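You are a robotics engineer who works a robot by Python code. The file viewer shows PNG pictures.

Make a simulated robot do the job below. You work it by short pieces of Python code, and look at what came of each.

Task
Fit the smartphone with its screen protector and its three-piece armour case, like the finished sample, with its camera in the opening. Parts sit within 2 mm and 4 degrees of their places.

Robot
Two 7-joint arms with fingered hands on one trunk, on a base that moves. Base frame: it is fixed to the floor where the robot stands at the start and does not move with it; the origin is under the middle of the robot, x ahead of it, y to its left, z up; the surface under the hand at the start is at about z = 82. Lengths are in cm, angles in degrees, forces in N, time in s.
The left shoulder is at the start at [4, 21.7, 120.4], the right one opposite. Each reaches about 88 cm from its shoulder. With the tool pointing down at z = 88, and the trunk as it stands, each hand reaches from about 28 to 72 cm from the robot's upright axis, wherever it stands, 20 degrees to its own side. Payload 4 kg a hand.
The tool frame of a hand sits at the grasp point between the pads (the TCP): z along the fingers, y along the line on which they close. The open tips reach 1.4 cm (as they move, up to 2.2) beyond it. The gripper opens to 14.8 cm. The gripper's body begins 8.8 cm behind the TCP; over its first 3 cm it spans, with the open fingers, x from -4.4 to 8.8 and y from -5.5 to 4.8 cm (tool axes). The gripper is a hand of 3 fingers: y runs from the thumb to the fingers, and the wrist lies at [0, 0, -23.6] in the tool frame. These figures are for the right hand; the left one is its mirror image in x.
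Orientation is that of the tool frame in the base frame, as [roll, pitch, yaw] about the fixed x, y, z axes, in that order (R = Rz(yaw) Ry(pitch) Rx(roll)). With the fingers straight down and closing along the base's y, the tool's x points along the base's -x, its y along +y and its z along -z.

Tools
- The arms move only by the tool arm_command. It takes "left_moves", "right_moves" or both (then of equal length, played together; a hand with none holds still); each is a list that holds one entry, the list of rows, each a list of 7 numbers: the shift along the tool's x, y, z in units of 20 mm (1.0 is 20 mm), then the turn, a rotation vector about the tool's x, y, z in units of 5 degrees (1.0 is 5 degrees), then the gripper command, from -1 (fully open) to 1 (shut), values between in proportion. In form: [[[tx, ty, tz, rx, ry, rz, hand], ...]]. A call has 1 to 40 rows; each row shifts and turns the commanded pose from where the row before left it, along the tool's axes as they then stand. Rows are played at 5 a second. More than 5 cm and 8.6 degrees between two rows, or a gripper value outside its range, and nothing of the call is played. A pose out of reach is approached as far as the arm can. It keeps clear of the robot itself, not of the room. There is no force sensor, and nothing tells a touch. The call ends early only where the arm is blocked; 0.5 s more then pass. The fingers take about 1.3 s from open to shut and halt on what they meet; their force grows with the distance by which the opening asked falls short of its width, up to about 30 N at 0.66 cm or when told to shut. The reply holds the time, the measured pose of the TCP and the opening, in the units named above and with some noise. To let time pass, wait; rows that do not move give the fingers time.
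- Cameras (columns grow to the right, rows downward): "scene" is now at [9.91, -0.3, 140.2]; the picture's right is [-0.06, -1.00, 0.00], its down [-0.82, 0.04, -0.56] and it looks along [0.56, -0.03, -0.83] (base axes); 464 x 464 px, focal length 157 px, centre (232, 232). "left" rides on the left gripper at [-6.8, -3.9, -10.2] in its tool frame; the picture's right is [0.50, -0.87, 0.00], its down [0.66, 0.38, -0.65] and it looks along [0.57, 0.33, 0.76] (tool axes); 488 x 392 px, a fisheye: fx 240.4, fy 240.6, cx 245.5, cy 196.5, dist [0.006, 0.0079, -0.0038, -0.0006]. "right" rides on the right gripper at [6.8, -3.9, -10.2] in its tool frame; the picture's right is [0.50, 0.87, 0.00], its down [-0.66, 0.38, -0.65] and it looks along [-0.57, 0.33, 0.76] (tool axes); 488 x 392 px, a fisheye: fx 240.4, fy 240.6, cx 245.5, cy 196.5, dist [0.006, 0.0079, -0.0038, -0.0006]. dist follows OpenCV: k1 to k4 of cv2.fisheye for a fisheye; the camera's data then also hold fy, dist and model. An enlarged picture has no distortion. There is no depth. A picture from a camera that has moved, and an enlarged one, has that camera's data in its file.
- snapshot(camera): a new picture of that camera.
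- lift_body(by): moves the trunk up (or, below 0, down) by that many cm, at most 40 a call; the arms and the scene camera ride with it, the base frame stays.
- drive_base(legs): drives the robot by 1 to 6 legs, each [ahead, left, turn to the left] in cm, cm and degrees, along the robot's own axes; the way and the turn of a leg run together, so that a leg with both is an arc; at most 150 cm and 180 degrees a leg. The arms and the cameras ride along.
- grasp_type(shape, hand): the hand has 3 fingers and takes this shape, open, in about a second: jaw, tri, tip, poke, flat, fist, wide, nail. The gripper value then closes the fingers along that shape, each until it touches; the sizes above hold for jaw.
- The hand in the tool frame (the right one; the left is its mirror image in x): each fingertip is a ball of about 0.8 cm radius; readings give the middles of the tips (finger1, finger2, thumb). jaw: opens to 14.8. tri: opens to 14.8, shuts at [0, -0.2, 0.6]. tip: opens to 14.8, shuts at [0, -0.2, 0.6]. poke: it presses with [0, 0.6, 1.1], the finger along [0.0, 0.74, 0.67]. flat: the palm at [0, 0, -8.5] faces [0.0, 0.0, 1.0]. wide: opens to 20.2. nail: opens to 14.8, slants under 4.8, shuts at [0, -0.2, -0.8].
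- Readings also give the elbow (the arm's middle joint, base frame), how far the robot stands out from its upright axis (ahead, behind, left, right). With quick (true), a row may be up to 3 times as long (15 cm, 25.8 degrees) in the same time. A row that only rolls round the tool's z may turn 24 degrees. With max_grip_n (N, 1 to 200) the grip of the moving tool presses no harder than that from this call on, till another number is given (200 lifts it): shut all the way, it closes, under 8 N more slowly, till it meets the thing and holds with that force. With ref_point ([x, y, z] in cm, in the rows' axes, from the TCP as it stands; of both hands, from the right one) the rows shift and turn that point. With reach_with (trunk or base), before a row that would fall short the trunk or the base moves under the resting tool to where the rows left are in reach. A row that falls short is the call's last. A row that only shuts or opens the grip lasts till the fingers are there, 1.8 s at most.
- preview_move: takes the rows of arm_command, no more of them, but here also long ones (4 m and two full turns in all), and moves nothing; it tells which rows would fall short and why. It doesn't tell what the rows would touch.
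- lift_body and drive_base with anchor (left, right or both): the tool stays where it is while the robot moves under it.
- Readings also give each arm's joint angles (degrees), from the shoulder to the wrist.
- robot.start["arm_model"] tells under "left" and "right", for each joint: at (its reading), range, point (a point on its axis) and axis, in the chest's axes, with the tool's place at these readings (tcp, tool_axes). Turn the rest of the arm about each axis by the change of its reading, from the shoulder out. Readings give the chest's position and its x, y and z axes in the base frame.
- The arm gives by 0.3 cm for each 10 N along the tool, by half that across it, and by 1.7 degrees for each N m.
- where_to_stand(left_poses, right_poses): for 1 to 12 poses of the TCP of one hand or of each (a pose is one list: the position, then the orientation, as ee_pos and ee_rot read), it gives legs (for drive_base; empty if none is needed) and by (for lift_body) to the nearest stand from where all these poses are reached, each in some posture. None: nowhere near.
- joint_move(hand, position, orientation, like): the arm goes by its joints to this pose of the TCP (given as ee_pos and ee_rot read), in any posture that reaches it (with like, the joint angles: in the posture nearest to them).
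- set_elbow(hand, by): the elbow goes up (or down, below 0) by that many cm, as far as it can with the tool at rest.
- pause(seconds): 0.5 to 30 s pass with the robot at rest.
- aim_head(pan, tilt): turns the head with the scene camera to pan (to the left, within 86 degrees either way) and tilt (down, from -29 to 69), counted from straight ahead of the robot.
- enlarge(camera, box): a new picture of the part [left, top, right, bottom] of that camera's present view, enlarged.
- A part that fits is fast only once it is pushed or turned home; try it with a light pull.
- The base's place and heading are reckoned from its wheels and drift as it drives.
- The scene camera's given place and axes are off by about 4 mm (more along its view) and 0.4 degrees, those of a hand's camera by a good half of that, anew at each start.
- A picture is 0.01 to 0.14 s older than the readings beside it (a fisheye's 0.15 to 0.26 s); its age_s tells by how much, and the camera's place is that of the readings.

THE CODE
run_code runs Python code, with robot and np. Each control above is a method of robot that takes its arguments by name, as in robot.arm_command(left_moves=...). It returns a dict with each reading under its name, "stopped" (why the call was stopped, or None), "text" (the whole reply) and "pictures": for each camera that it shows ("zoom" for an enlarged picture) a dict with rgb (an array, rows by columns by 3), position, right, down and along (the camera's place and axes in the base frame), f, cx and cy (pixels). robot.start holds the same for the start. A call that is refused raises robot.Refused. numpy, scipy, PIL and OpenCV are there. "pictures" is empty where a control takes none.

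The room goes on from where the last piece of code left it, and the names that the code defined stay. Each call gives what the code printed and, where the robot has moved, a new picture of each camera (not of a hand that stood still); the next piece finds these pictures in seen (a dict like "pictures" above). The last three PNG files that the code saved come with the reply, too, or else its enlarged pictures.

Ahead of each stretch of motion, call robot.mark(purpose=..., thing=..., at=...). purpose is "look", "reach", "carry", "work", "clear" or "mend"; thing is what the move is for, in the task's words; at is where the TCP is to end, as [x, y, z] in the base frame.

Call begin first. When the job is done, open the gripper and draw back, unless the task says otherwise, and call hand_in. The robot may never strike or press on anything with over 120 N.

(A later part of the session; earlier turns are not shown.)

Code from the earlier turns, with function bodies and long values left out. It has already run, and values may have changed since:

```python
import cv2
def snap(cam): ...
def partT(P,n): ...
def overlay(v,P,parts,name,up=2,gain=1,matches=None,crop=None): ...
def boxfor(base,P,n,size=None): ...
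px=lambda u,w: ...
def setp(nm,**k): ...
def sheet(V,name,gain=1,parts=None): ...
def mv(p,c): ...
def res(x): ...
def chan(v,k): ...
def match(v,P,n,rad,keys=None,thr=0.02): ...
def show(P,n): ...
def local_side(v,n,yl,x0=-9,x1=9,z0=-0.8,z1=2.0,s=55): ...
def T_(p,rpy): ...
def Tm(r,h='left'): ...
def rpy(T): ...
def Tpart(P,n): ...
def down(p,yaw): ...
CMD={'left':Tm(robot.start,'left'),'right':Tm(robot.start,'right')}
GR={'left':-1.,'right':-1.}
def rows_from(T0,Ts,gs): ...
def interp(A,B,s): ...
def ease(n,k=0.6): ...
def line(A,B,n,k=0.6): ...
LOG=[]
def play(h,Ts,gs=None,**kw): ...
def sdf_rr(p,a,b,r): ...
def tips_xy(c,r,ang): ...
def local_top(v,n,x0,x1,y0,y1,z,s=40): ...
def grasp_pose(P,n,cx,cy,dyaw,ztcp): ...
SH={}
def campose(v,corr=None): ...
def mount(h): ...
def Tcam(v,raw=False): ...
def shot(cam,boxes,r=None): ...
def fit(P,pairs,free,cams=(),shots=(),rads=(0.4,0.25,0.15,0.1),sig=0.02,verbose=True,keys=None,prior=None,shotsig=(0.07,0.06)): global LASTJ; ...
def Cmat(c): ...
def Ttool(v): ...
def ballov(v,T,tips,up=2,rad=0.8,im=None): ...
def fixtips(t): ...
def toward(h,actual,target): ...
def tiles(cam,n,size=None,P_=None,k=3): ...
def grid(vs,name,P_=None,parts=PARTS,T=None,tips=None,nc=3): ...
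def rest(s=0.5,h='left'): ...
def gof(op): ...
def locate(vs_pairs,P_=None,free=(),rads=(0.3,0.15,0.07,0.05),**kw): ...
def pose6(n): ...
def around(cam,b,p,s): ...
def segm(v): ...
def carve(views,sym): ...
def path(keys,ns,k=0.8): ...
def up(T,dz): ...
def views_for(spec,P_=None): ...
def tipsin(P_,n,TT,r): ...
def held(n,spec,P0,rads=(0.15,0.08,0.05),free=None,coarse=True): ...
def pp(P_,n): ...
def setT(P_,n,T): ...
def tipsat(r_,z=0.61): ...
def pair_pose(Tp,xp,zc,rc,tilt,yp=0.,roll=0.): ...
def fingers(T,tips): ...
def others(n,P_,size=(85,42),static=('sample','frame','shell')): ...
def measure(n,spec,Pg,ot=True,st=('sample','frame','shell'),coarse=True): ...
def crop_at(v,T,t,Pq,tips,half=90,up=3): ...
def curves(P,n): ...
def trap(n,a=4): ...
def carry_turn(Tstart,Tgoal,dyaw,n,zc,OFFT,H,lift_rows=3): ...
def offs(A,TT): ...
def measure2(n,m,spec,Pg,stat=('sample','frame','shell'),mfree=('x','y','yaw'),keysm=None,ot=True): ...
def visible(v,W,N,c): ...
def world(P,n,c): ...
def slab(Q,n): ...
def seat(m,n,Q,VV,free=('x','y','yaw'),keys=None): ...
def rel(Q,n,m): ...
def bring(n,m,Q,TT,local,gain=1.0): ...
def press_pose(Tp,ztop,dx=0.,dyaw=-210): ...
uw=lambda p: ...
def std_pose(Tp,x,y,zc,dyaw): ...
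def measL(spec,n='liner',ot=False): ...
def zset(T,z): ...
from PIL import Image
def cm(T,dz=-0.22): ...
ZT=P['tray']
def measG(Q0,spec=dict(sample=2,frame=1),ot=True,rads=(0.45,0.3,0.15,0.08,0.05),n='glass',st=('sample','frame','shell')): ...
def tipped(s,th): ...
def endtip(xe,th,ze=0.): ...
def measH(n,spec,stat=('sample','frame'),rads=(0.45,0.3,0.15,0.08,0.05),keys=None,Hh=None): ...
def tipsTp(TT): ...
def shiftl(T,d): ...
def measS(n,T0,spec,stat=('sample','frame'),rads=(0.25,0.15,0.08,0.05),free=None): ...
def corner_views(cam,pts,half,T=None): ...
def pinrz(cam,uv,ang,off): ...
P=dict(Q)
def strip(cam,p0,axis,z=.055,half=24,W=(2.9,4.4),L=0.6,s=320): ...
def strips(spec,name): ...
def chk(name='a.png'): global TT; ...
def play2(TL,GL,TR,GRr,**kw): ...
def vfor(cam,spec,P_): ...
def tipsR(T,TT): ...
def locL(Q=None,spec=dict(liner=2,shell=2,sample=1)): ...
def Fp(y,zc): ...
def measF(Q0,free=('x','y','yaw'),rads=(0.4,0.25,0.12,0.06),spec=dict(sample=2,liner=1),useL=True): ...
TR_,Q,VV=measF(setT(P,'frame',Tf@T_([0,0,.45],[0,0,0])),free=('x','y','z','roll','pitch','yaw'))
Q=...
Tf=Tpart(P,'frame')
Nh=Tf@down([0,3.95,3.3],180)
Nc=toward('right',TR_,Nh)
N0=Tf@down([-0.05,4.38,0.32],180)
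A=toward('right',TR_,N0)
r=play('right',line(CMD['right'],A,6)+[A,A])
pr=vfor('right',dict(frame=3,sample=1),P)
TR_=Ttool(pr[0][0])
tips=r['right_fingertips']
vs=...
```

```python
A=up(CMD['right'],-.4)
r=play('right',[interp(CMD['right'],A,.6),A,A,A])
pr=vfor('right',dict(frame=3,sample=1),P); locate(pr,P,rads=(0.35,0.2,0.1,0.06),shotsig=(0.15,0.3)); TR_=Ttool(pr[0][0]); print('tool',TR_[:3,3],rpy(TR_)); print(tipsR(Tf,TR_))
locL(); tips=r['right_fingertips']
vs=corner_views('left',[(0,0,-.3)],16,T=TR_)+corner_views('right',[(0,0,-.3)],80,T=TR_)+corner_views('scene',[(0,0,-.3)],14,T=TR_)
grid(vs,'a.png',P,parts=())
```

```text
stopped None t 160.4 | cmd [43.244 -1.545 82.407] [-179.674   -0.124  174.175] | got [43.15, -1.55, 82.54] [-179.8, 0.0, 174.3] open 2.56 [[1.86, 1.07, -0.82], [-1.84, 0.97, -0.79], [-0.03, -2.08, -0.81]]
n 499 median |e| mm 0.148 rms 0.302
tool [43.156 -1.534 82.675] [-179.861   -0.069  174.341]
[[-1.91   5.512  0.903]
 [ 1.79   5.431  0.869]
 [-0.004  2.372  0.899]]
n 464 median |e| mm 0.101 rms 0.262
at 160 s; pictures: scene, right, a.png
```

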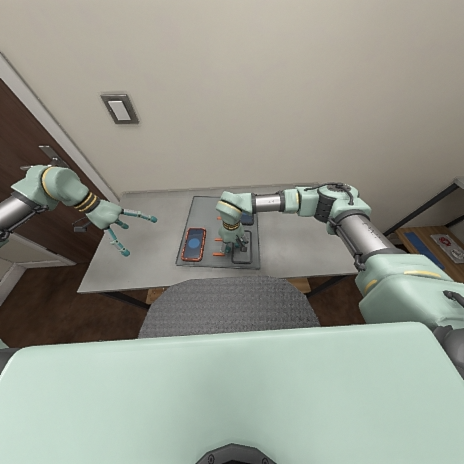

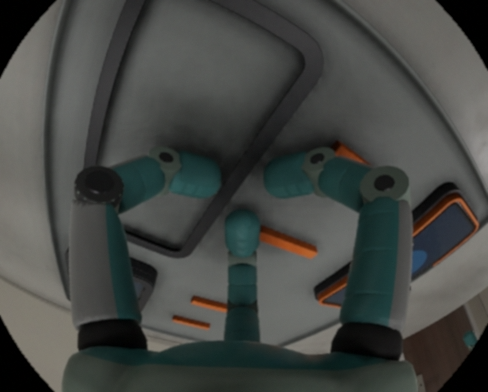

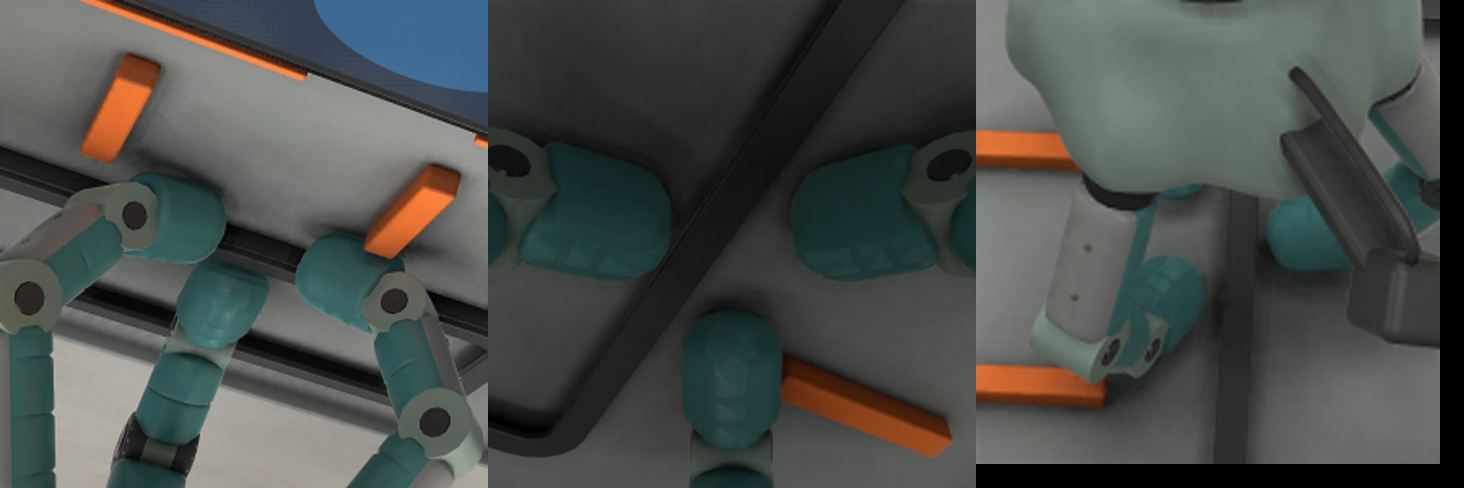

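```python
A=up(CMD['right'],-.3)
r=play('right',[interp(CMD['right'],A,.6),A,A,A])
pr=vfor('right',dict(frame=3,sample=1),P); locate(pr,P,rads=(0.35,0.2,0.1,0.06),shotsig=(0.15,0.3)); TR_=Ttool(pr[0][0]); print('tool',TR_[:3,3],rpy(TR_)); print(tipsR(Tf,TR_))
locL(); tips=r['right_fingertips']
vs=corner_views('left',[(0,0,-.3)],16,T=TR_)+corner_views('right',[(0,0,-.3)],80,T=TR_)+corner_views('scene',[(0,0,-.3)],14,T=TR_)
grid(vs,'a.png',P,parts=())
```

```text
stopped None t 161.4 | cmd [43.244 -1.545 82.107] [-179.674   -0.124  174.175] | got [43.1, -1.54, 82.41] [-179.8, 0.0, 174.3] open 2.59 [[1.86, 1.07, -0.82], [-1.84, 0.97, -0.79], [-0.03, -2.08, -0.81]]
n 496 median |e| mm 0.182 rms 0.284
tool [43.145 -1.524 82.379] [179.954  -0.052 174.365]
[[-1.923  5.517  0.611]
 [ 1.778  5.438  0.577]
 [-0.015  2.378  0.596]]
n 466 median |e| mm 0.097 rms 0.267
at 161 s; pictures: scene, a.png
```

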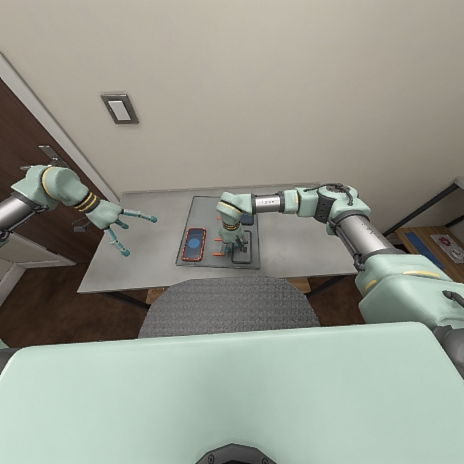

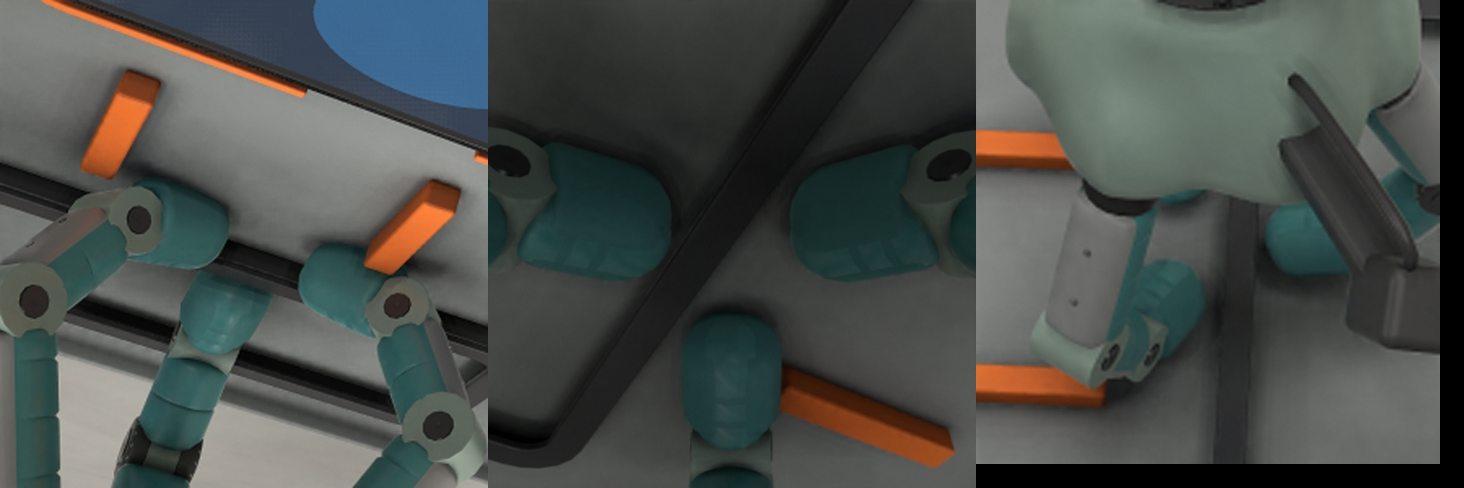

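```python
A=up(CMD['right'],-.2)
r=play('right',[A,A,A])
pr=vfor('right',dict(frame=3,sample=1),P); locate(pr,P,rads=(0.35,0.2,0.1,0.06),shotsig=(0.15,0.3)); TR_=Ttool(pr[0][0]); print('tool',TR_[:3,3],rpy(TR_)); print(tipsR(Tf,TR_))
locL(); tips=r['right_fingertips']
vs=corner_views('left',[(0,0,-.3)],16,T=TR_)+corner_views('right',[(0,0,-.3)],80,T=TR_)+corner_views('scene',[(0,0,-.3)],14,T=TR_)
grid(vs,'a.png',P,parts=(),T=TR_,tips=tips)
```

```text
stopped None t 162.4 | cmd [43.244 -1.545 81.907] [-179.674   -0.124  174.175] | got [43.12, -1.58, 82.36] [-179.9, 0.0, 174.3] open 2.67 [[1.86, 1.07, -0.82], [-1.79, 1.15, -0.79], [-0.03, -2.08, -0.81]]
n 496 median |e| mm 0.161 rms 0.293
tool [43.168 -1.547 82.325] [179.966  -0.017 174.366]
[[-1.898  5.497  0.555]
 [ 1.752  5.598  0.524]
 [ 0.01   2.358  0.543]]
n 465 median |e| mm 0.09 rms 0.263
at 162 s; pictures: scene, a.png
```

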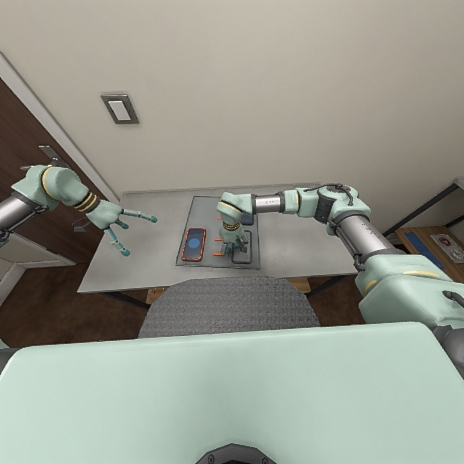

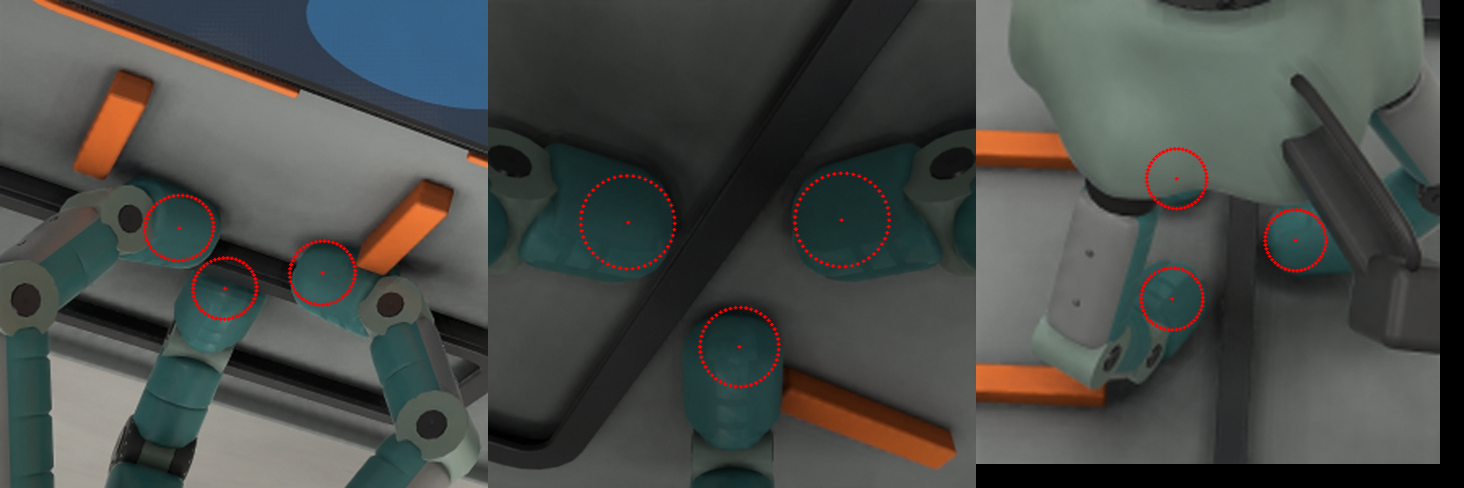

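```python
A=up(CMD['right'],.15)
r=play('right',[A,A,A,A],1.0,max_grip_n=5)
TR_,Q,VV=measF(setT(P,'frame',Tf@T_([0,.2,0],[0,0,0])),free=('x','y','z','roll','pitch','yaw'))
tips=LOG[-1][3]['right_fingertips']; print(tipsR(Tf,TR_))
vs=corner_views('left',[(0,0,-.3)],16,T=TR_)+corner_views('right',[(0,0,-.3)],80,T=TR_)+corner_views('scene',[(0,0,-.3)],14,T=TR_)
grid(vs+VV[-3:],'a.png',Q,parts=('frame',))
```

```text
stopped None t 163.8 | cmd [43.244 -1.545 82.057] [-179.674   -0.124  174.175] | got [43.07, -1.54, 82.4] [-179.9, 0.0, 174.3] open 1.1 [[0.72, 0.39, -0.75], [-1.15, 0.73, -0.85], [0.03, -1.66, -0.73]]
n 91 median |e| mm 0.145 rms 0.369
n 466 median |e| mm 0.105 rms 0.28
n 929 median |e| mm 0.171 rms 0.369
frame [42.939 -5.896 82.524  0.034  0.069 -5.842]
tool [43.233 -1.584 82.281] [-179.991   -0.167  174.32 ]
[[-0.866  4.707  0.505]
 [ 1.003  5.053  0.602]
 [-0.17   2.659  0.486]]
[[-0.683  4.794  0.443]
 [ 1.185  5.143  0.537]
 [ 0.017  2.747  0.421]]
at 164 s; pictures: scene, right, a.png
```

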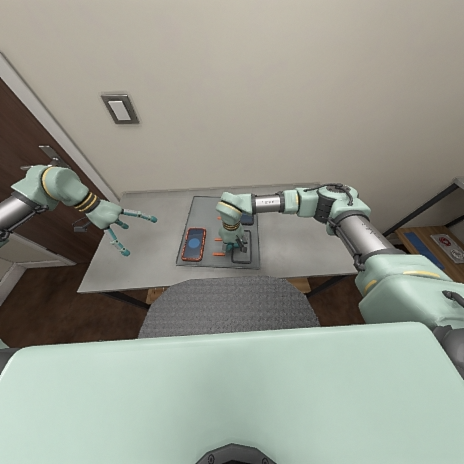

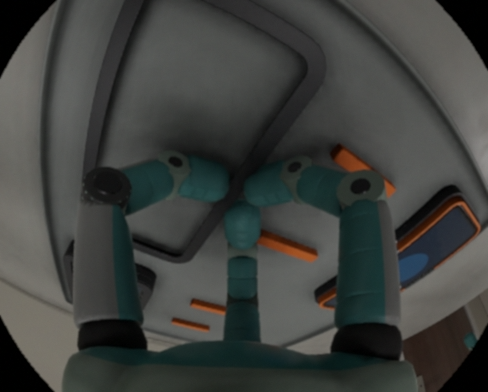

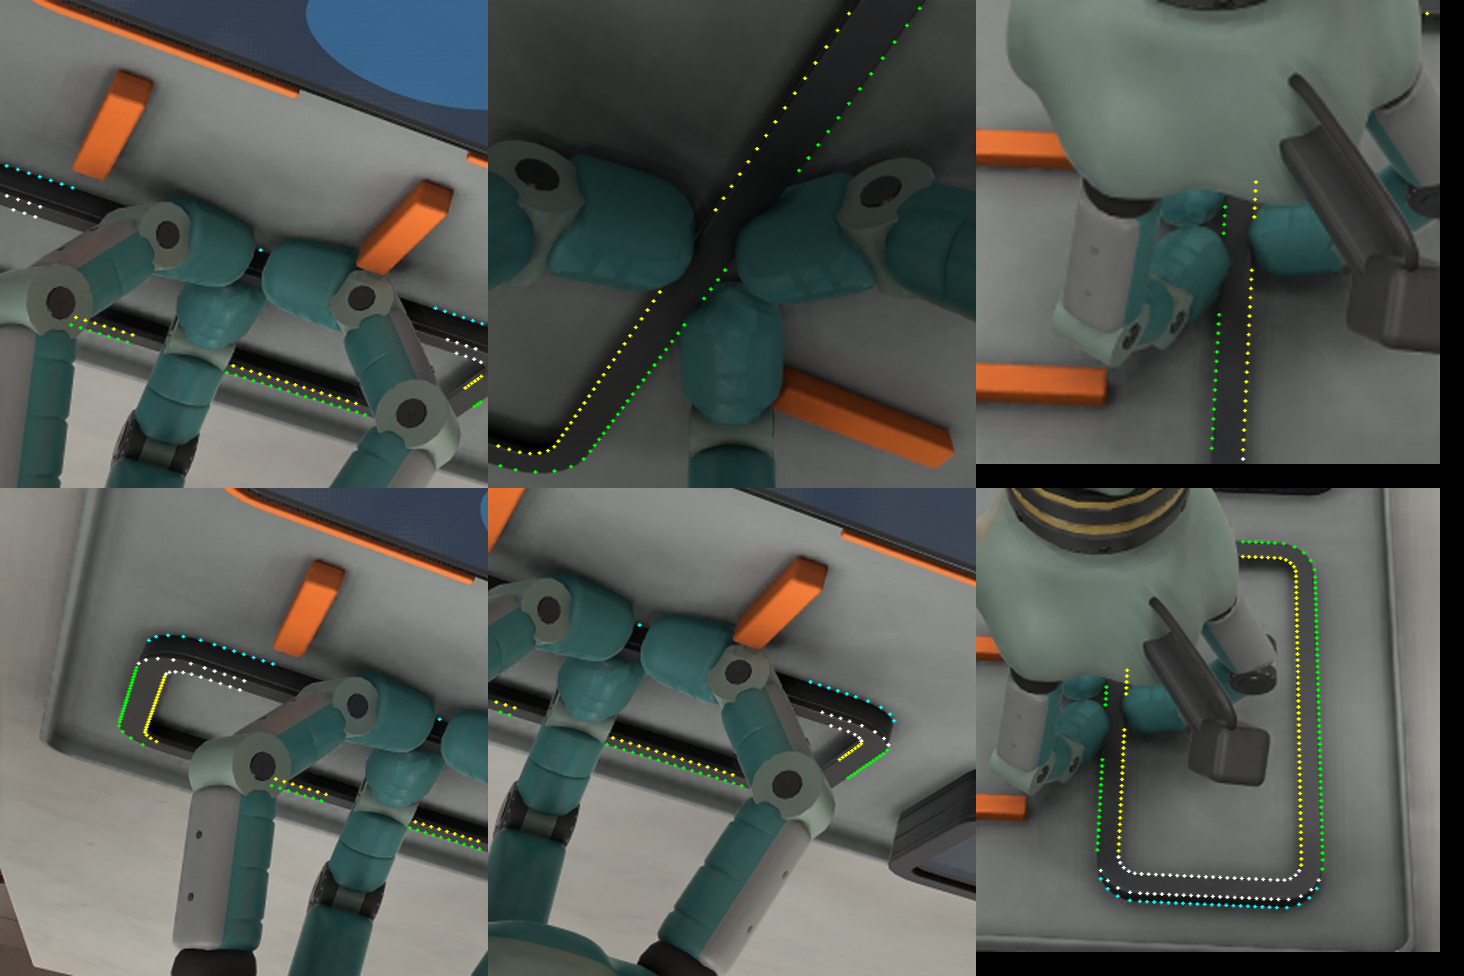

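```python
A=CMD['right']; Qf=dict(Q)
robot.mark(purpose='carry',thing='armour case frame',at=[float(x) for x in (Tpart(P,'shell')@down([0,4.3,1.0],180))[:3,3]])
r=play('right',[up(A,.7),up(A,1.4),up(A,1.5),up(A,1.5)])
print(r['right_ee_pos'])
def hinge(T0,dz,th): return T0@T_([0,3.76,.4+dz],[th,0,0])@T_([0,-3.76,-.4],[0,0,0])
def measF2(cands,rads=(0.4,0.25,0.12,0.06),spec=dict(liner=2,shell=2,sample=1)):
    Q0=cands[0]
    prL=locL(Q0,spec); pr2=vfor('left',dict(frame=2),Q0)
    b=snap('scene'); b['shot']=len(LOG); st=[(shot('scene',[boxfor(b,Q0,m,size=None)])[0],m) for m in ('sample','liner')]
    locate(st,Q0,rads=(0.25,0.12,0.07),shotsig=(0.1,0.15),verbose=False,keys={'liner':('to','tof')}); pr2.append((shot('scene',[boxfor(b,Q0,'frame',size=52)])[0],'frame'))
    pr3=vfor('right',dict(frame=3),Q0); best=None
    for Qc in cands:
        try: Q=fit(Qc,pr2+pr3,pose6('frame'),rads=rads,shots=[('right',len(LOG))],shotsig=(0.1,0.15),verbose=False)
        except Exception as e: print(e); continue
        e=np.concatenate(LASTJ[2]); sc=(np.abs(e)<.03).sum(); print(sc,end=' '); pp(Q,'frame')
        if best is None or sc>best[0]: best=(sc,Q,dict(SH))
    Q=best[1]; SH.update(best[2]); TT=Ttool(pr3[0][0]); print('tool',TT[:3,3],rpy(TT)); print(tipsR(Tpart(Q,'frame'),TT))
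    return TT,Q,[p[0] for p in pr2+pr3]
T0=Tpart(P,'frame')@T_([.15,.08,0],[0,0,0])
TR_,Q,VV=measF2([setT(P,'frame',hinge(T0,1.1,th)) for th in (4,0,8)]+[setT(P,'frame',T0)])
grid(VV,'a.png',Q,parts=('frame',))
```

```text
stopped None t 164.9 | cmd [43.244 -1.545 83.557] [-179.674   -0.124  174.175] | got [43.04, -1.45, 83.81] [-179.8, -0.1, 174.3] open 0.96 [[0.6, 0.48, -0.87], [-0.96, 0.48, -1.05], [0.01, -1.57, -0.86]]
[43.04, -1.45, 83.81]
n 465 median |e| mm 0.107 rms 0.262
539 frame [42.991 -5.857 83.744  0.695  1.374 -5.214]
512 frame [42.972 -5.849 83.762  0.865  1.519 -5.181]
329 frame [42.911 -5.908 83.322  6.362  1.14  -5.25 ]
211 frame [42.766 -5.974 82.904 -4.568  2.601 -5.166]
tool [43.195 -1.515 83.559] [-179.973   -0.112  174.231]
[[-0.802  4.837  0.608]
 [ 0.754  4.824  0.822]
 [-0.232  2.781  0.636]]
at 165 s; pictures: scene, right, a.png
```

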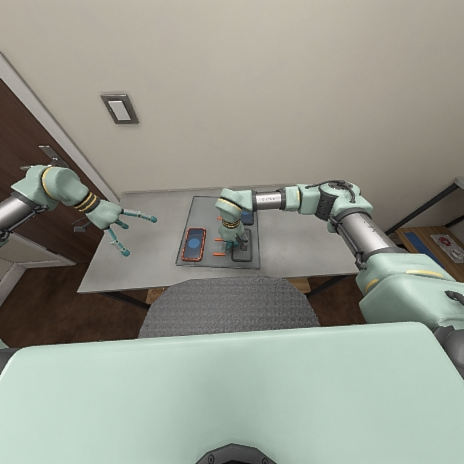

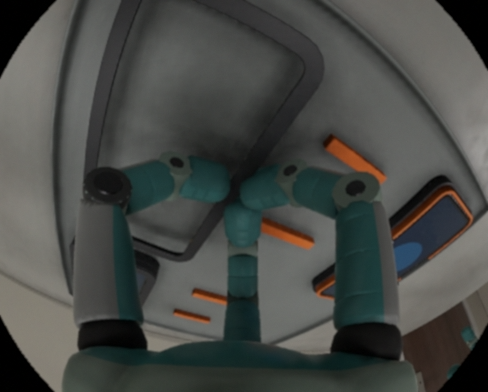

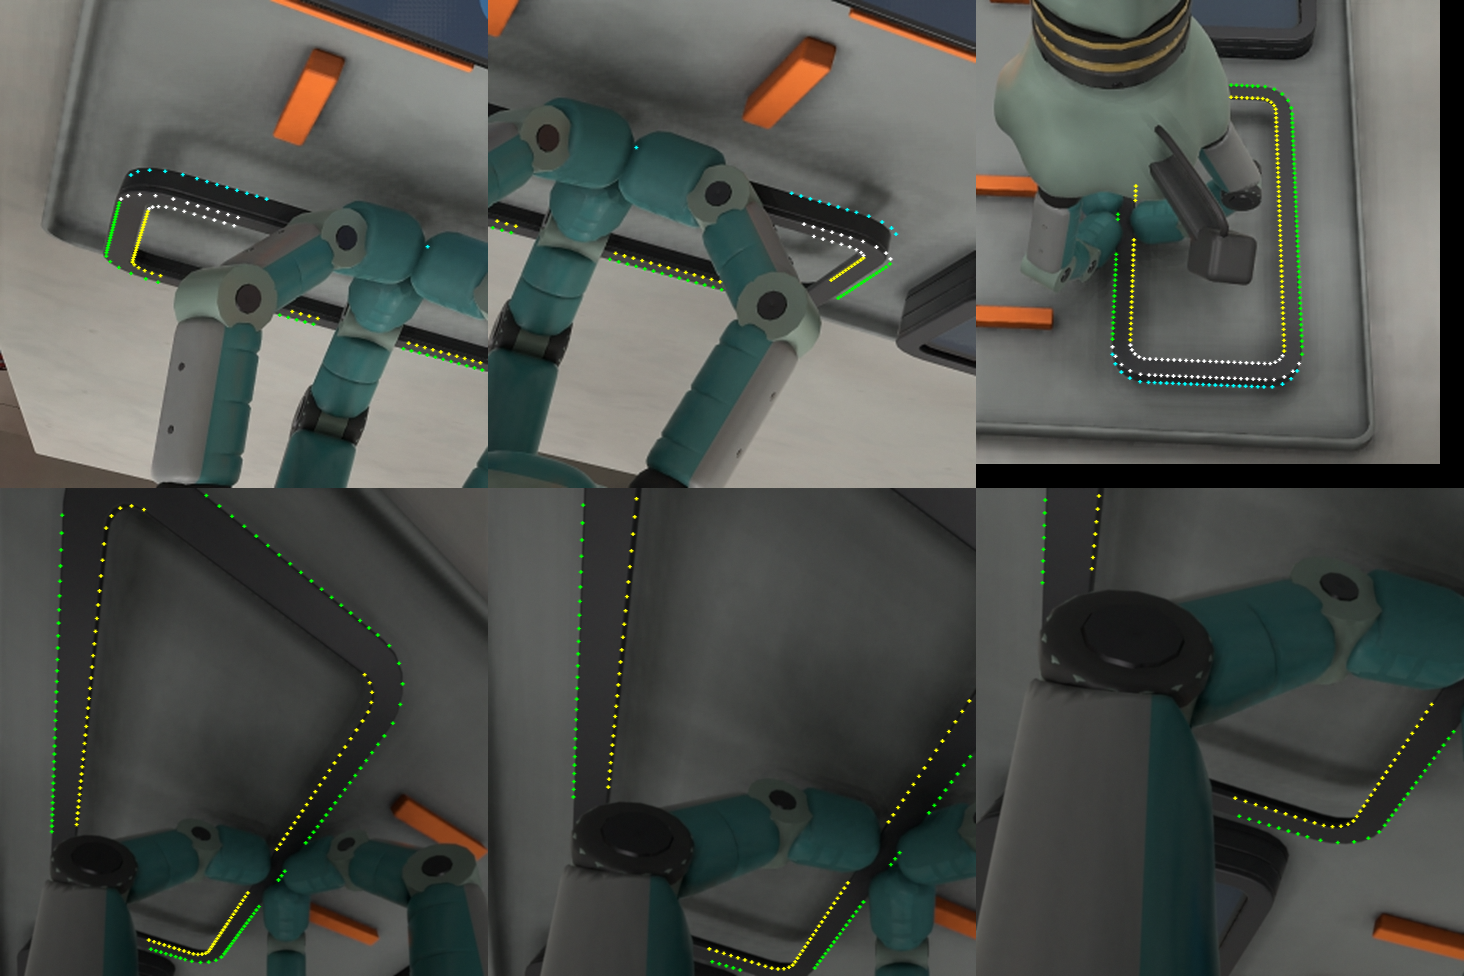

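```python
HF=np.linalg.inv(TR_)@Tpart(Q,'frame'); HFi=np.linalg.inv(HF); fR=offs(CMD['right'],TR_)
Tc=T_([P['liner.x'],P['liner.y'],ZT],[0,0,P['liner.yaw']])
S=Tpart(Q,'frame'); Gf=Tc@T_([0,0,2.1],[0,0,0])
keys=[S,zset(interp(S,Gf,.08),ZT+1.9),zset(interp(S,Gf,.4),ZT+2.6),zset(interp(S,Gf,.85),ZT+2.45),Gf]
Ts=[fR(T@HFi) for T in path(keys,13)]; Ts+=[Ts[-1]]*2
print(Ts[-1][:3,3],rpy(Ts[-1]))
print(robot.preview_move(right_moves=[rows_from(CMD['right'],Ts+[up(Ts[-1],-1.2)],[1.]*(len(Ts)+1))])['text'][:600])
```

```text
[45.184 18.359 84.446] [-178.991    1.258  173.886]
every row is in reach
right fingertips at the last pose, as now bent (base frame): [[44.5, 18.9, 84.3], [46.0, 18.8, 84.5], [44.9, 16.8, 84.4]]
at 165 s; pictures: scene
```

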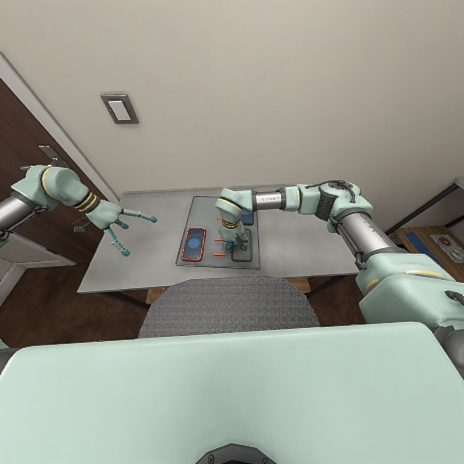

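```python
r=play('right',Ts)
def measC(cands,rads=(0.4,0.25,0.12,0.06)):
    Q0=cands[0]; KK={'liner':('to','tof'),'shell':('tof','bo')}
    def sl(prs,Q):
        for v,n in prs: v['slabs']={'shell':[slab(Q,'liner'),slab(Q,'frame')],'liner':[slab(Q,'frame')]}
    sL=vfor('left',dict(shell=2,liner=2,sample=1),Q0); sl(sL,Q0); locate(sL,Q0,rads=(0.3,0.15,0.08),shotsig=(0.05,0.2),keys=KK)
    pr2=vfor('left',dict(frame=2),Q0)
    b=snap('scene'); b['shot']=len(LOG); sS=[(shot('scene',[boxfor(b,Q0,m,size=None)])[0],m) for m in ('sample','shell')]; sl(sS,Q0)
    locate(sS,Q0,rads=(0.25,0.12,0.07),shotsig=(0.1,0.15),verbose=False,keys=KK); pr2.append((shot('scene',[boxfor(b,Q0,'frame',size=46)])[0],'frame'))
    pr3=vfor('right',dict(frame=3),Q0); best=None
    for Qc in cands:
        try: Q=fit(Qc,pr2+pr3,pose6('frame'),rads=rads,shots=[('right',len(LOG))],shotsig=(0.1,0.15),verbose=False)
        except Exception as e: print(e); continue
        e=np.concatenate(LASTJ[2]); sc=(np.abs(e)<.03).sum(); print(sc,end=' '); pp(Q,'frame')
        if best is None or sc>best[0]: best=(sc,Q,dict(SH))
    Q=best[1]; SH.update(best[2]); TT=Ttool(pr3[0][0]); print('tool',TT[:3,3],rpy(TT)); print(tipsR(Tpart(Q,'frame'),TT))
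    D=np.linalg.inv(Tc)@Tpart(Q,'frame'); print('frame over case',D[:3,3],rpy(D))
    return TT,Q,[p[0] for p in pr2+pr3]
TR_,Q,VV=measC([setT(P,'frame',hinge(Gf,0,th)) for th in (0,3,7)])
grid(VV,'a.png',Q,parts=('frame','shell'))
```

```text
stopped None t 167.9 | cmd [45.184 18.359 84.446] [-178.991    1.258  173.886] | got [45.12, 18.34, 84.57] [-178.7, 1.3, 174.0] open 0.95 [[0.68, 0.36, -0.82], [-0.79, 0.59, -0.9], [0.01, -1.57, -0.86]]
n 248 median |e| mm 0.134 rms 0.281
307 frame [45.007 14.083 84.898  0.83  -2.054 -2.693]
182 frame [44.978 14.04  84.533 -1.05  -2.792 -3.989]
149 frame [44.84  14.3   84.011  9.553 -0.096 -3.588]
tool [44.989 18.325 85.08 ] [-178.86     1.372  173.987]
[[-0.858  4.666  0.942]
 [ 0.623  4.813  0.997]
 [-0.3    2.703  1.045]]
frame over case [0.101 0.042 2.307] [ 0.83  -2.054  2.834]
at 168 s; pictures: scene, right, a.png
```

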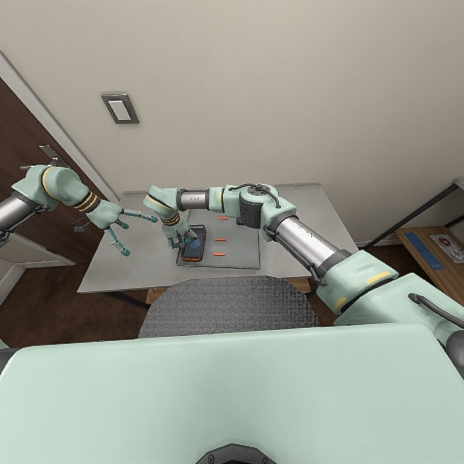

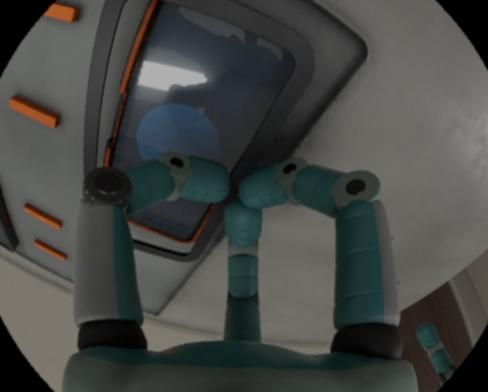

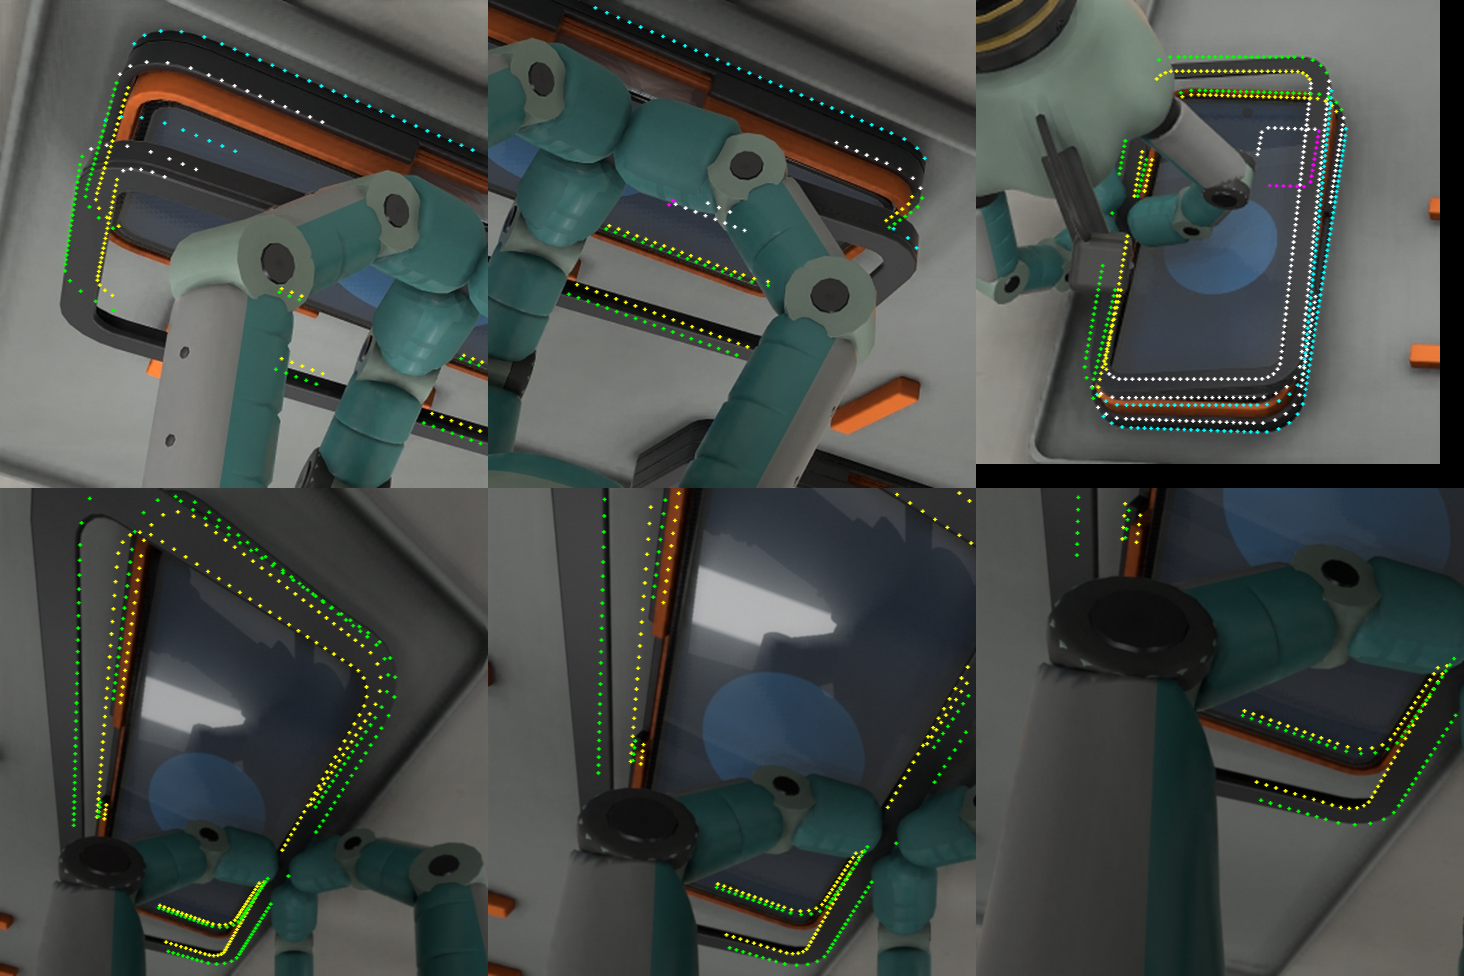

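```python
SH.pop(('right',len(LOG)),None)
TR_,Q,VV=measC([setT(P,'frame',hinge(Gf,0.1,th)@T_([0,3.76,0],[0,pi,ya])@T_([0,-3.76,0],[0,0,0])) for th,pi,ya in ((-4,0,0),(-7,0,0),(-7,2,0),(-10,0,0))])
grid(VV,'a.png',Q,parts=('frame',))
```

```text
n 248 median |e| mm 0.121 rms 0.292
566 frame [45.074 13.93  85.008 -3.913  1.189 -1.693]
567 frame [45.075 13.929 85.009 -3.914  1.197 -1.689]
568 frame [45.074 13.929 85.009 -3.918  1.201 -1.69 ]
243 frame [44.917 14.01  85.231 -6.382  1.374 -4.1  ]
tool [45.059 18.302 84.579] [-178.835    1.35   173.987]
[[-0.82   4.763  0.676]
 [ 0.658  4.874  0.825]
 [-0.302  2.787  0.647]]
frame over case [ 0.182 -0.105  2.418] [-3.918  1.201  3.837]
at 168 s; pictures: a.png
```

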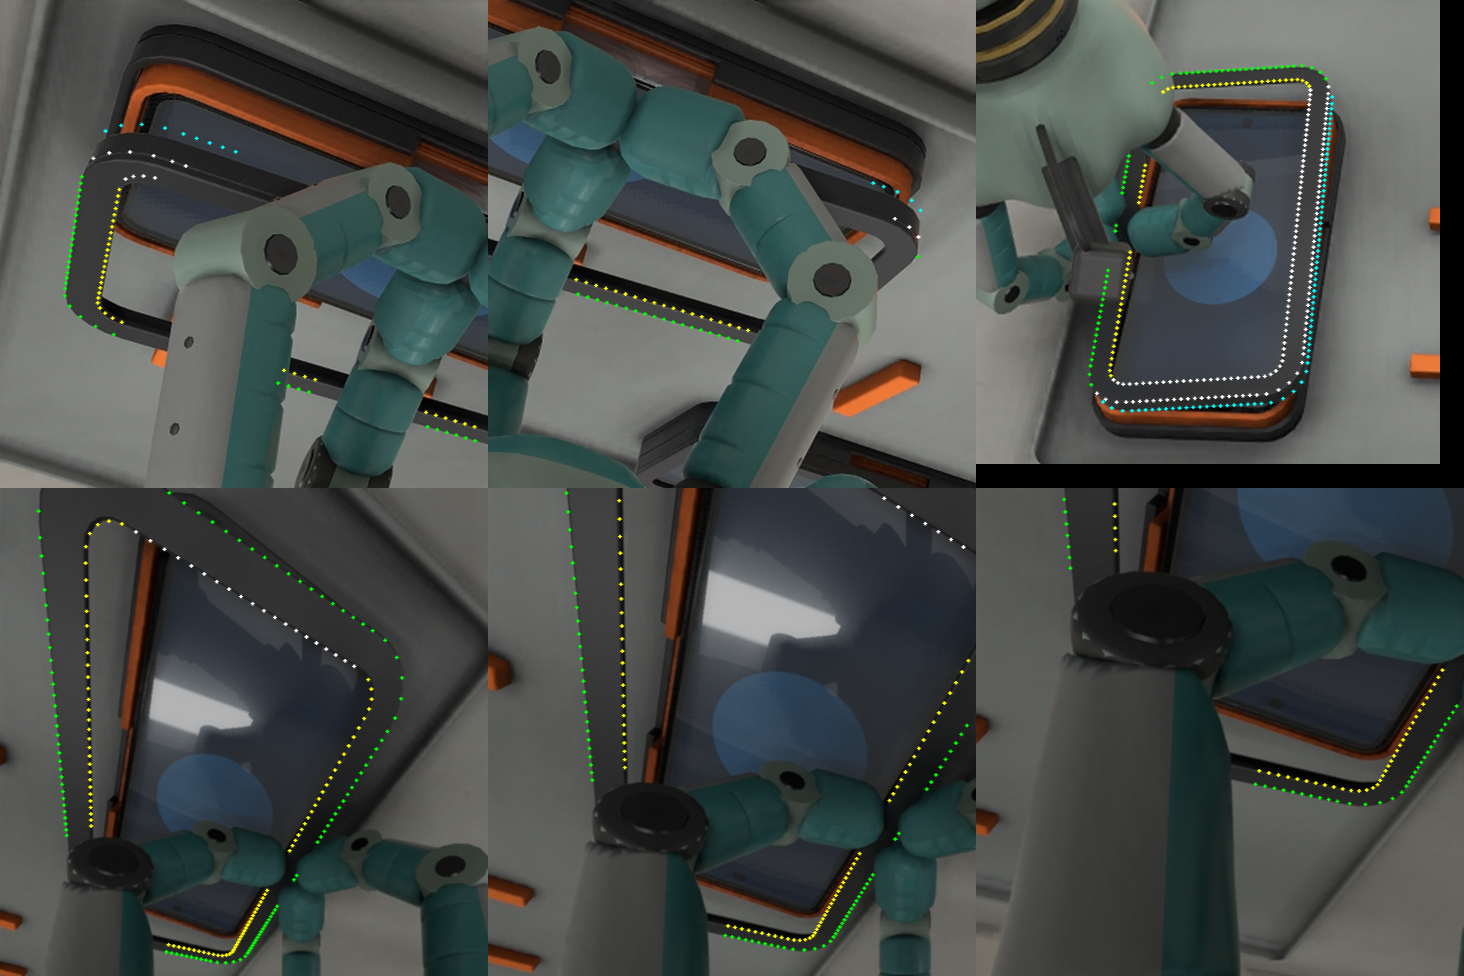

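```python
TfQ=Tpart(Q,'frame')
vs=corner_views('left',[(-6.8,4.1,.3),(7.2,3.9,.3),(-6,-3.5,.3)],14,T=TfQ)+corner_views('right',[(7.2,-1,.3),(-7,3,.3)],30,T=TfQ)+corner_views('scene',[(-7.9,-2,.3)],12,T=TfQ)+corner_views('left',[(5,4.1,.8)],10,T=Tpart(P,'sample'))+corner_views('scene',[(-7.9,0,.8)],12,T=Tpart(P,'sample'))+corner_views('right',[(-5,4.1,.8)],20,T=Tpart(P,'sample'))
for v in vs: v['rgb']=(255*(v['rgb']/255.)**.55).astype(np.uint8)
grid(vs,'a.png',Q,parts=())
```

```text
Traceback (most recent call last):
  File "code116", line 2, in <module>
    vs=corner_views('left',[(-6.8,4.1,.3),(7.2,3.9,.3),(-6,-3.5,.3)],14,T=TfQ)+corner_views('right',[(7.2,-1,.3),(-7,3,.3)],30,T=TfQ)+corner_views('scene',[(-7.9,-2,.3)],12,T=TfQ)+corner_views('left',[(5,4.1,.8)],10,T=Tpart(P,'sample'))+corner_views('scene',[(-7.9,0,.8)],12,T=Tpart(P,'sample'))+corner_views('right',[(-5,4.1,.8)],20,T=Tpart(P,'sample'))
                                                                                                                                                                                                                                                                                                        ~~~~~~~~~~~~^^^^^^^^^^^^^^^^^^^^^^^^^^^^^^^^^^^^^^^^^^^^^^
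  File "code89", line 6, in corner_views
    return shot(cam,bx)
  File "code16", line 31, in shot
    v=zv(cam,b) if b is not None else snap(cam); v['shot']=len(LOG)
      ~~^^^^^^^
  File "code8", line 22, in zv
    r=robot.enlarge(camera=cam,box=[int(round(b)) for b in box]); return mkview(r['pictures']['zoom'],cam)
Refused: -24 is not a number from 0 to 488
at 168 s; pictures: 1780_zoom.png, 1782_zoom.png, 1784_zoom.png
```

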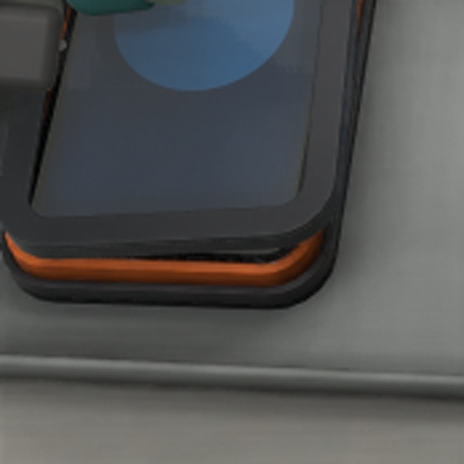

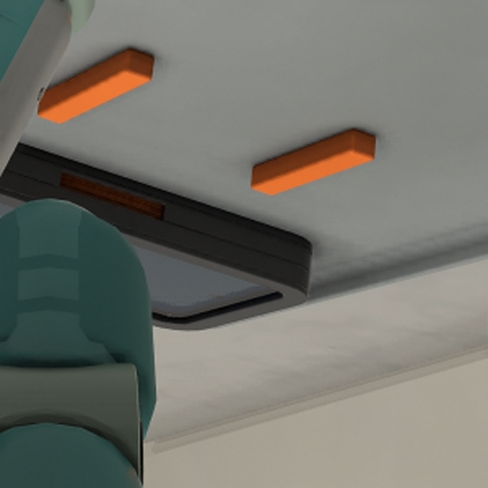

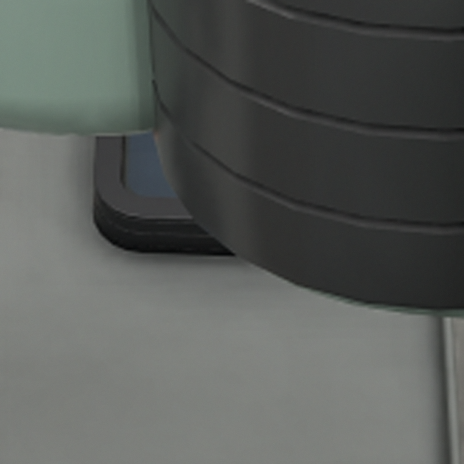

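```python
vs=corner_views('left',[(-6.8,4.1,.3),(7.2,3.9,.3),(-6,-3.5,.3)],14,T=TfQ)+corner_views('right',[(7.2,-1,.3),(-6,3,.3)],30,T=TfQ)+corner_views('scene',[(-7.9,-2,.3)],12,T=TfQ)
for v in vs: v['rgb']=(255*(v['rgb']/255.)**.55).astype(np.uint8)
grid(vs,'a.png',Q,parts=())
ims=[cv2.resize(v['rgb'][150:340,150:340],None,fx=4,fy=4,interpolation=cv2.INTER_CUBIC) for v in vs[:2]]
Image.fromarray(np.hstack(ims)).save('b.png')
```

```text
at 168 s; pictures: a.png, b.png
```

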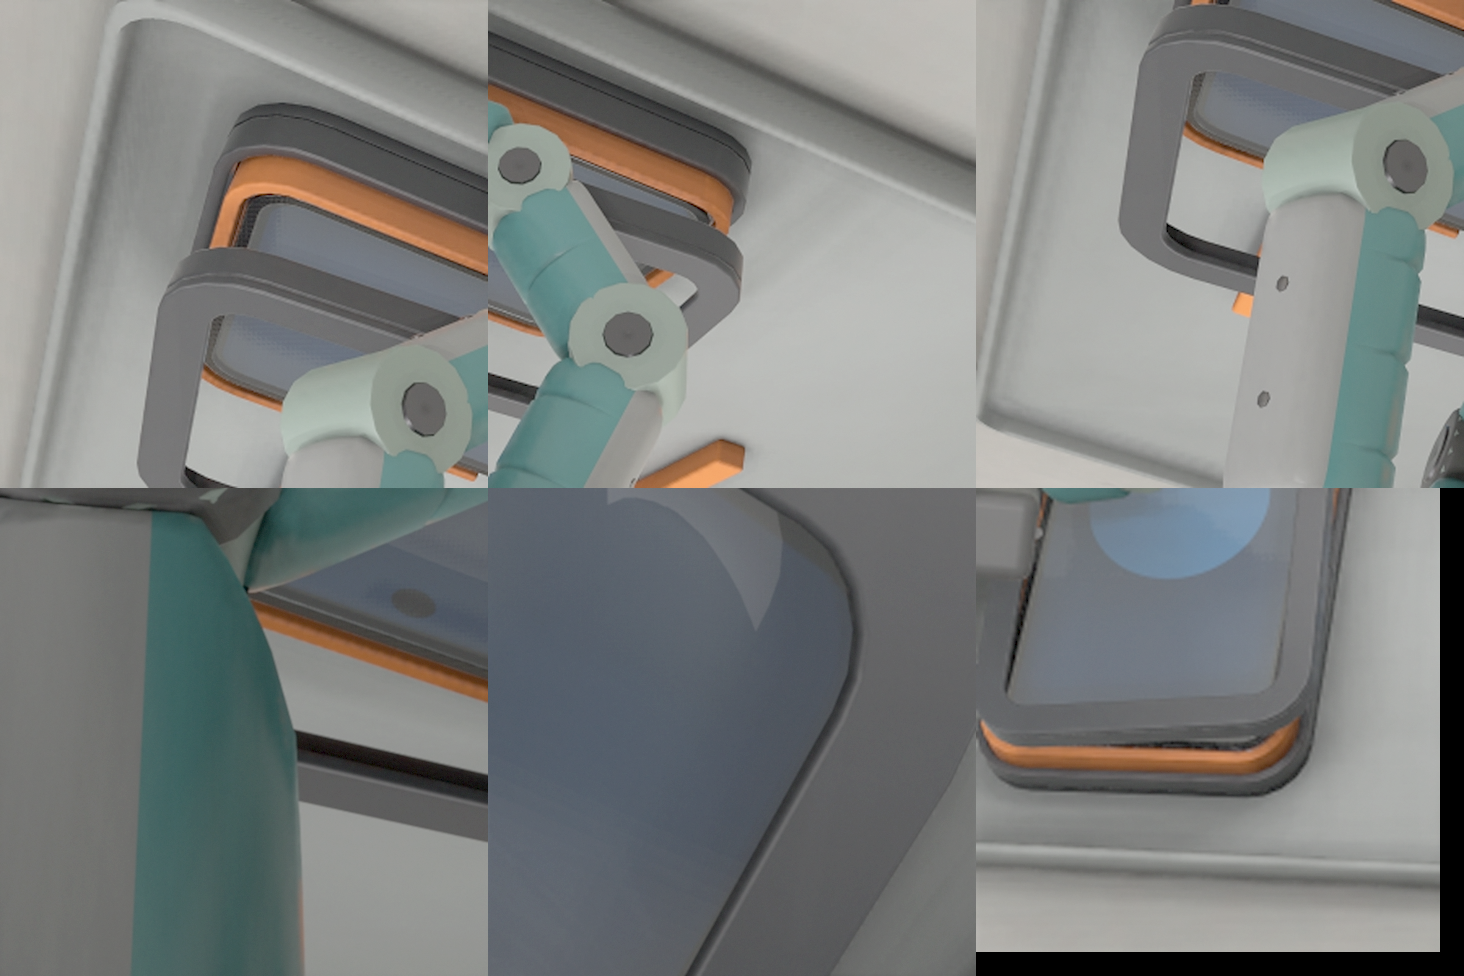

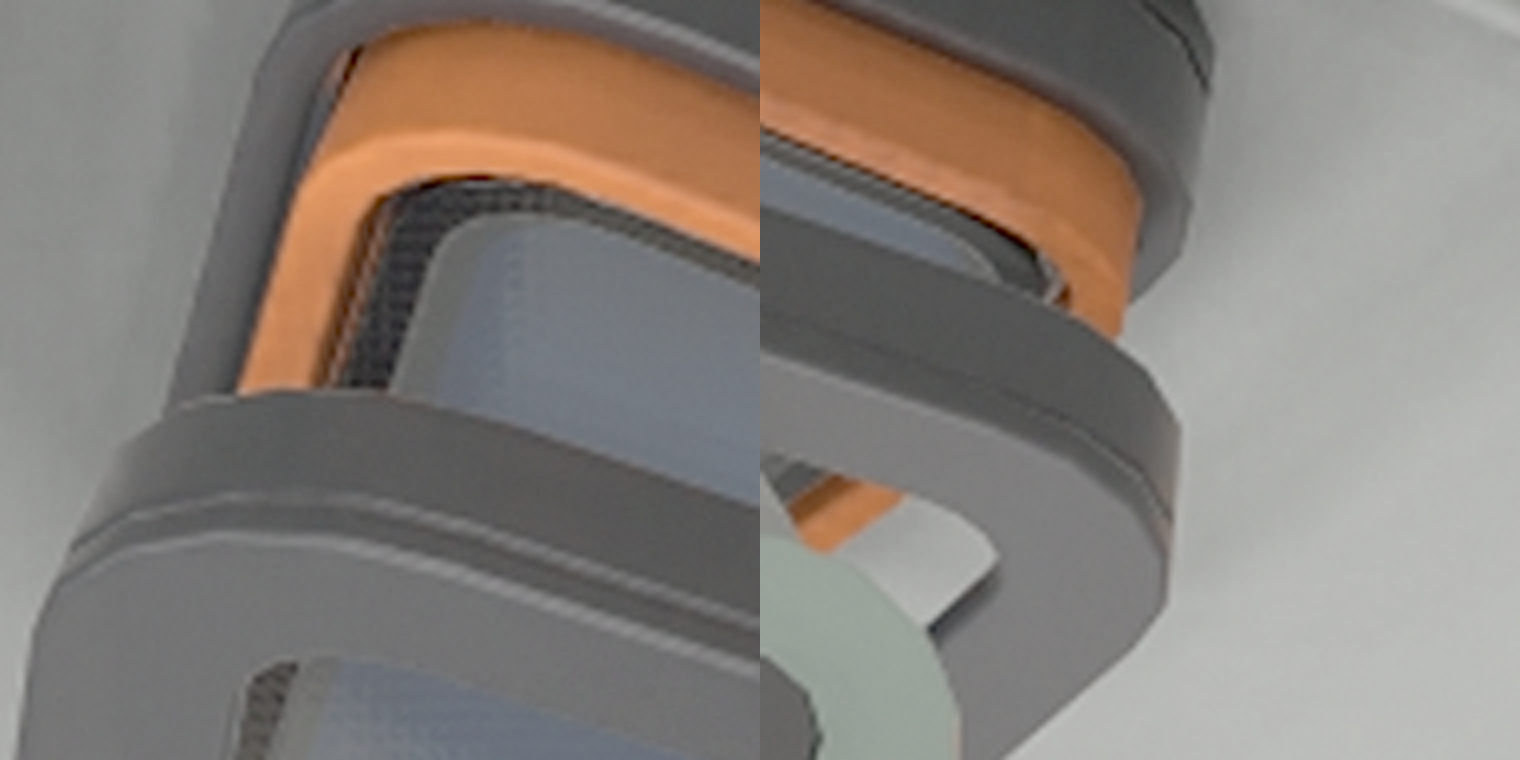

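```python
def refine(Q,rads=(0.25,0.12,0.07,0.05),extra=(),name='a.png'):
    KK={'liner':('to',),'shell':('tof','bo')}
    def sl(prs,Q):
        for v,n in prs: v['slabs']={'shell':[slab(Q,'liner'),slab(Q,'frame')]}
    sL=vfor('left',dict(shell=2,liner=2),Q); sl(sL,Q); fL=vfor('left',dict(frame=2),Q)
    for v,n in fL: v['mask']=lambda n,k,p:np.full(len(p),k!='tof')
    b=snap('scene'); b['shot']=len(LOG); vS=shot('scene',[boxfor(b,Q,'frame',size=46)])[0]; sS=[(vS,'shell'),(vS,'liner'),(vS,'frame')]; sl(sS,Q)
    vR=shot('right',tiles('right','frame',P_=Q,k=3)); sR=[(v,n) for v in vR for n in ('frame','liner')]
    sh=[(c,len(LOG)) for c in ('left','scene','right')]
    Q=fit(Q,sL+fL+sS+sR,pose6('frame')+list(extra),shots=sh,shotsig=(0.06,0.15),rads=rads,keys=KK); TT=Ttool(vR[0]); print('tool',TT[:3,3],rpy(TT)); print(tipsR(Tpart(Q,'frame'),TT))
    Tc=T_([Q['liner.x'],Q['liner.y'],ZT],[0,0,Q['liner.yaw']]); D=np.linalg.inv(Tc)@Tpart(Q,'frame'); print('frame over case',D[:3,3],rpy(D))
    print('corner heights',[round((D@[x,y,0,1])[2],2) for x,y in((7.4,3.6),(7.4,-3.6),(-7.4,-3.6),(-7.4,3.6))])
    grid([p[0] for p in fL]+[vS]+vR,name,Q,parts=('frame','liner')); return TT,Q
TR_,Q=refine(Q)
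```

```text
n 1059 median |e| mm 0.117 rms 0.26
tool [45.014 18.302 84.632] [-178.854    1.339  173.968]
[[-0.822  4.777  0.64 ]
 [ 0.656  4.888  0.789]
 [-0.305  2.801  0.624]]
frame over case [ 0.141 -0.118  2.474] [-3.515  1.283  3.851]
corner heights [np.float64(2.09), np.float64(2.53), np.float64(2.86), np.float64(2.42)]
at 168 s; pictures: a.png
```

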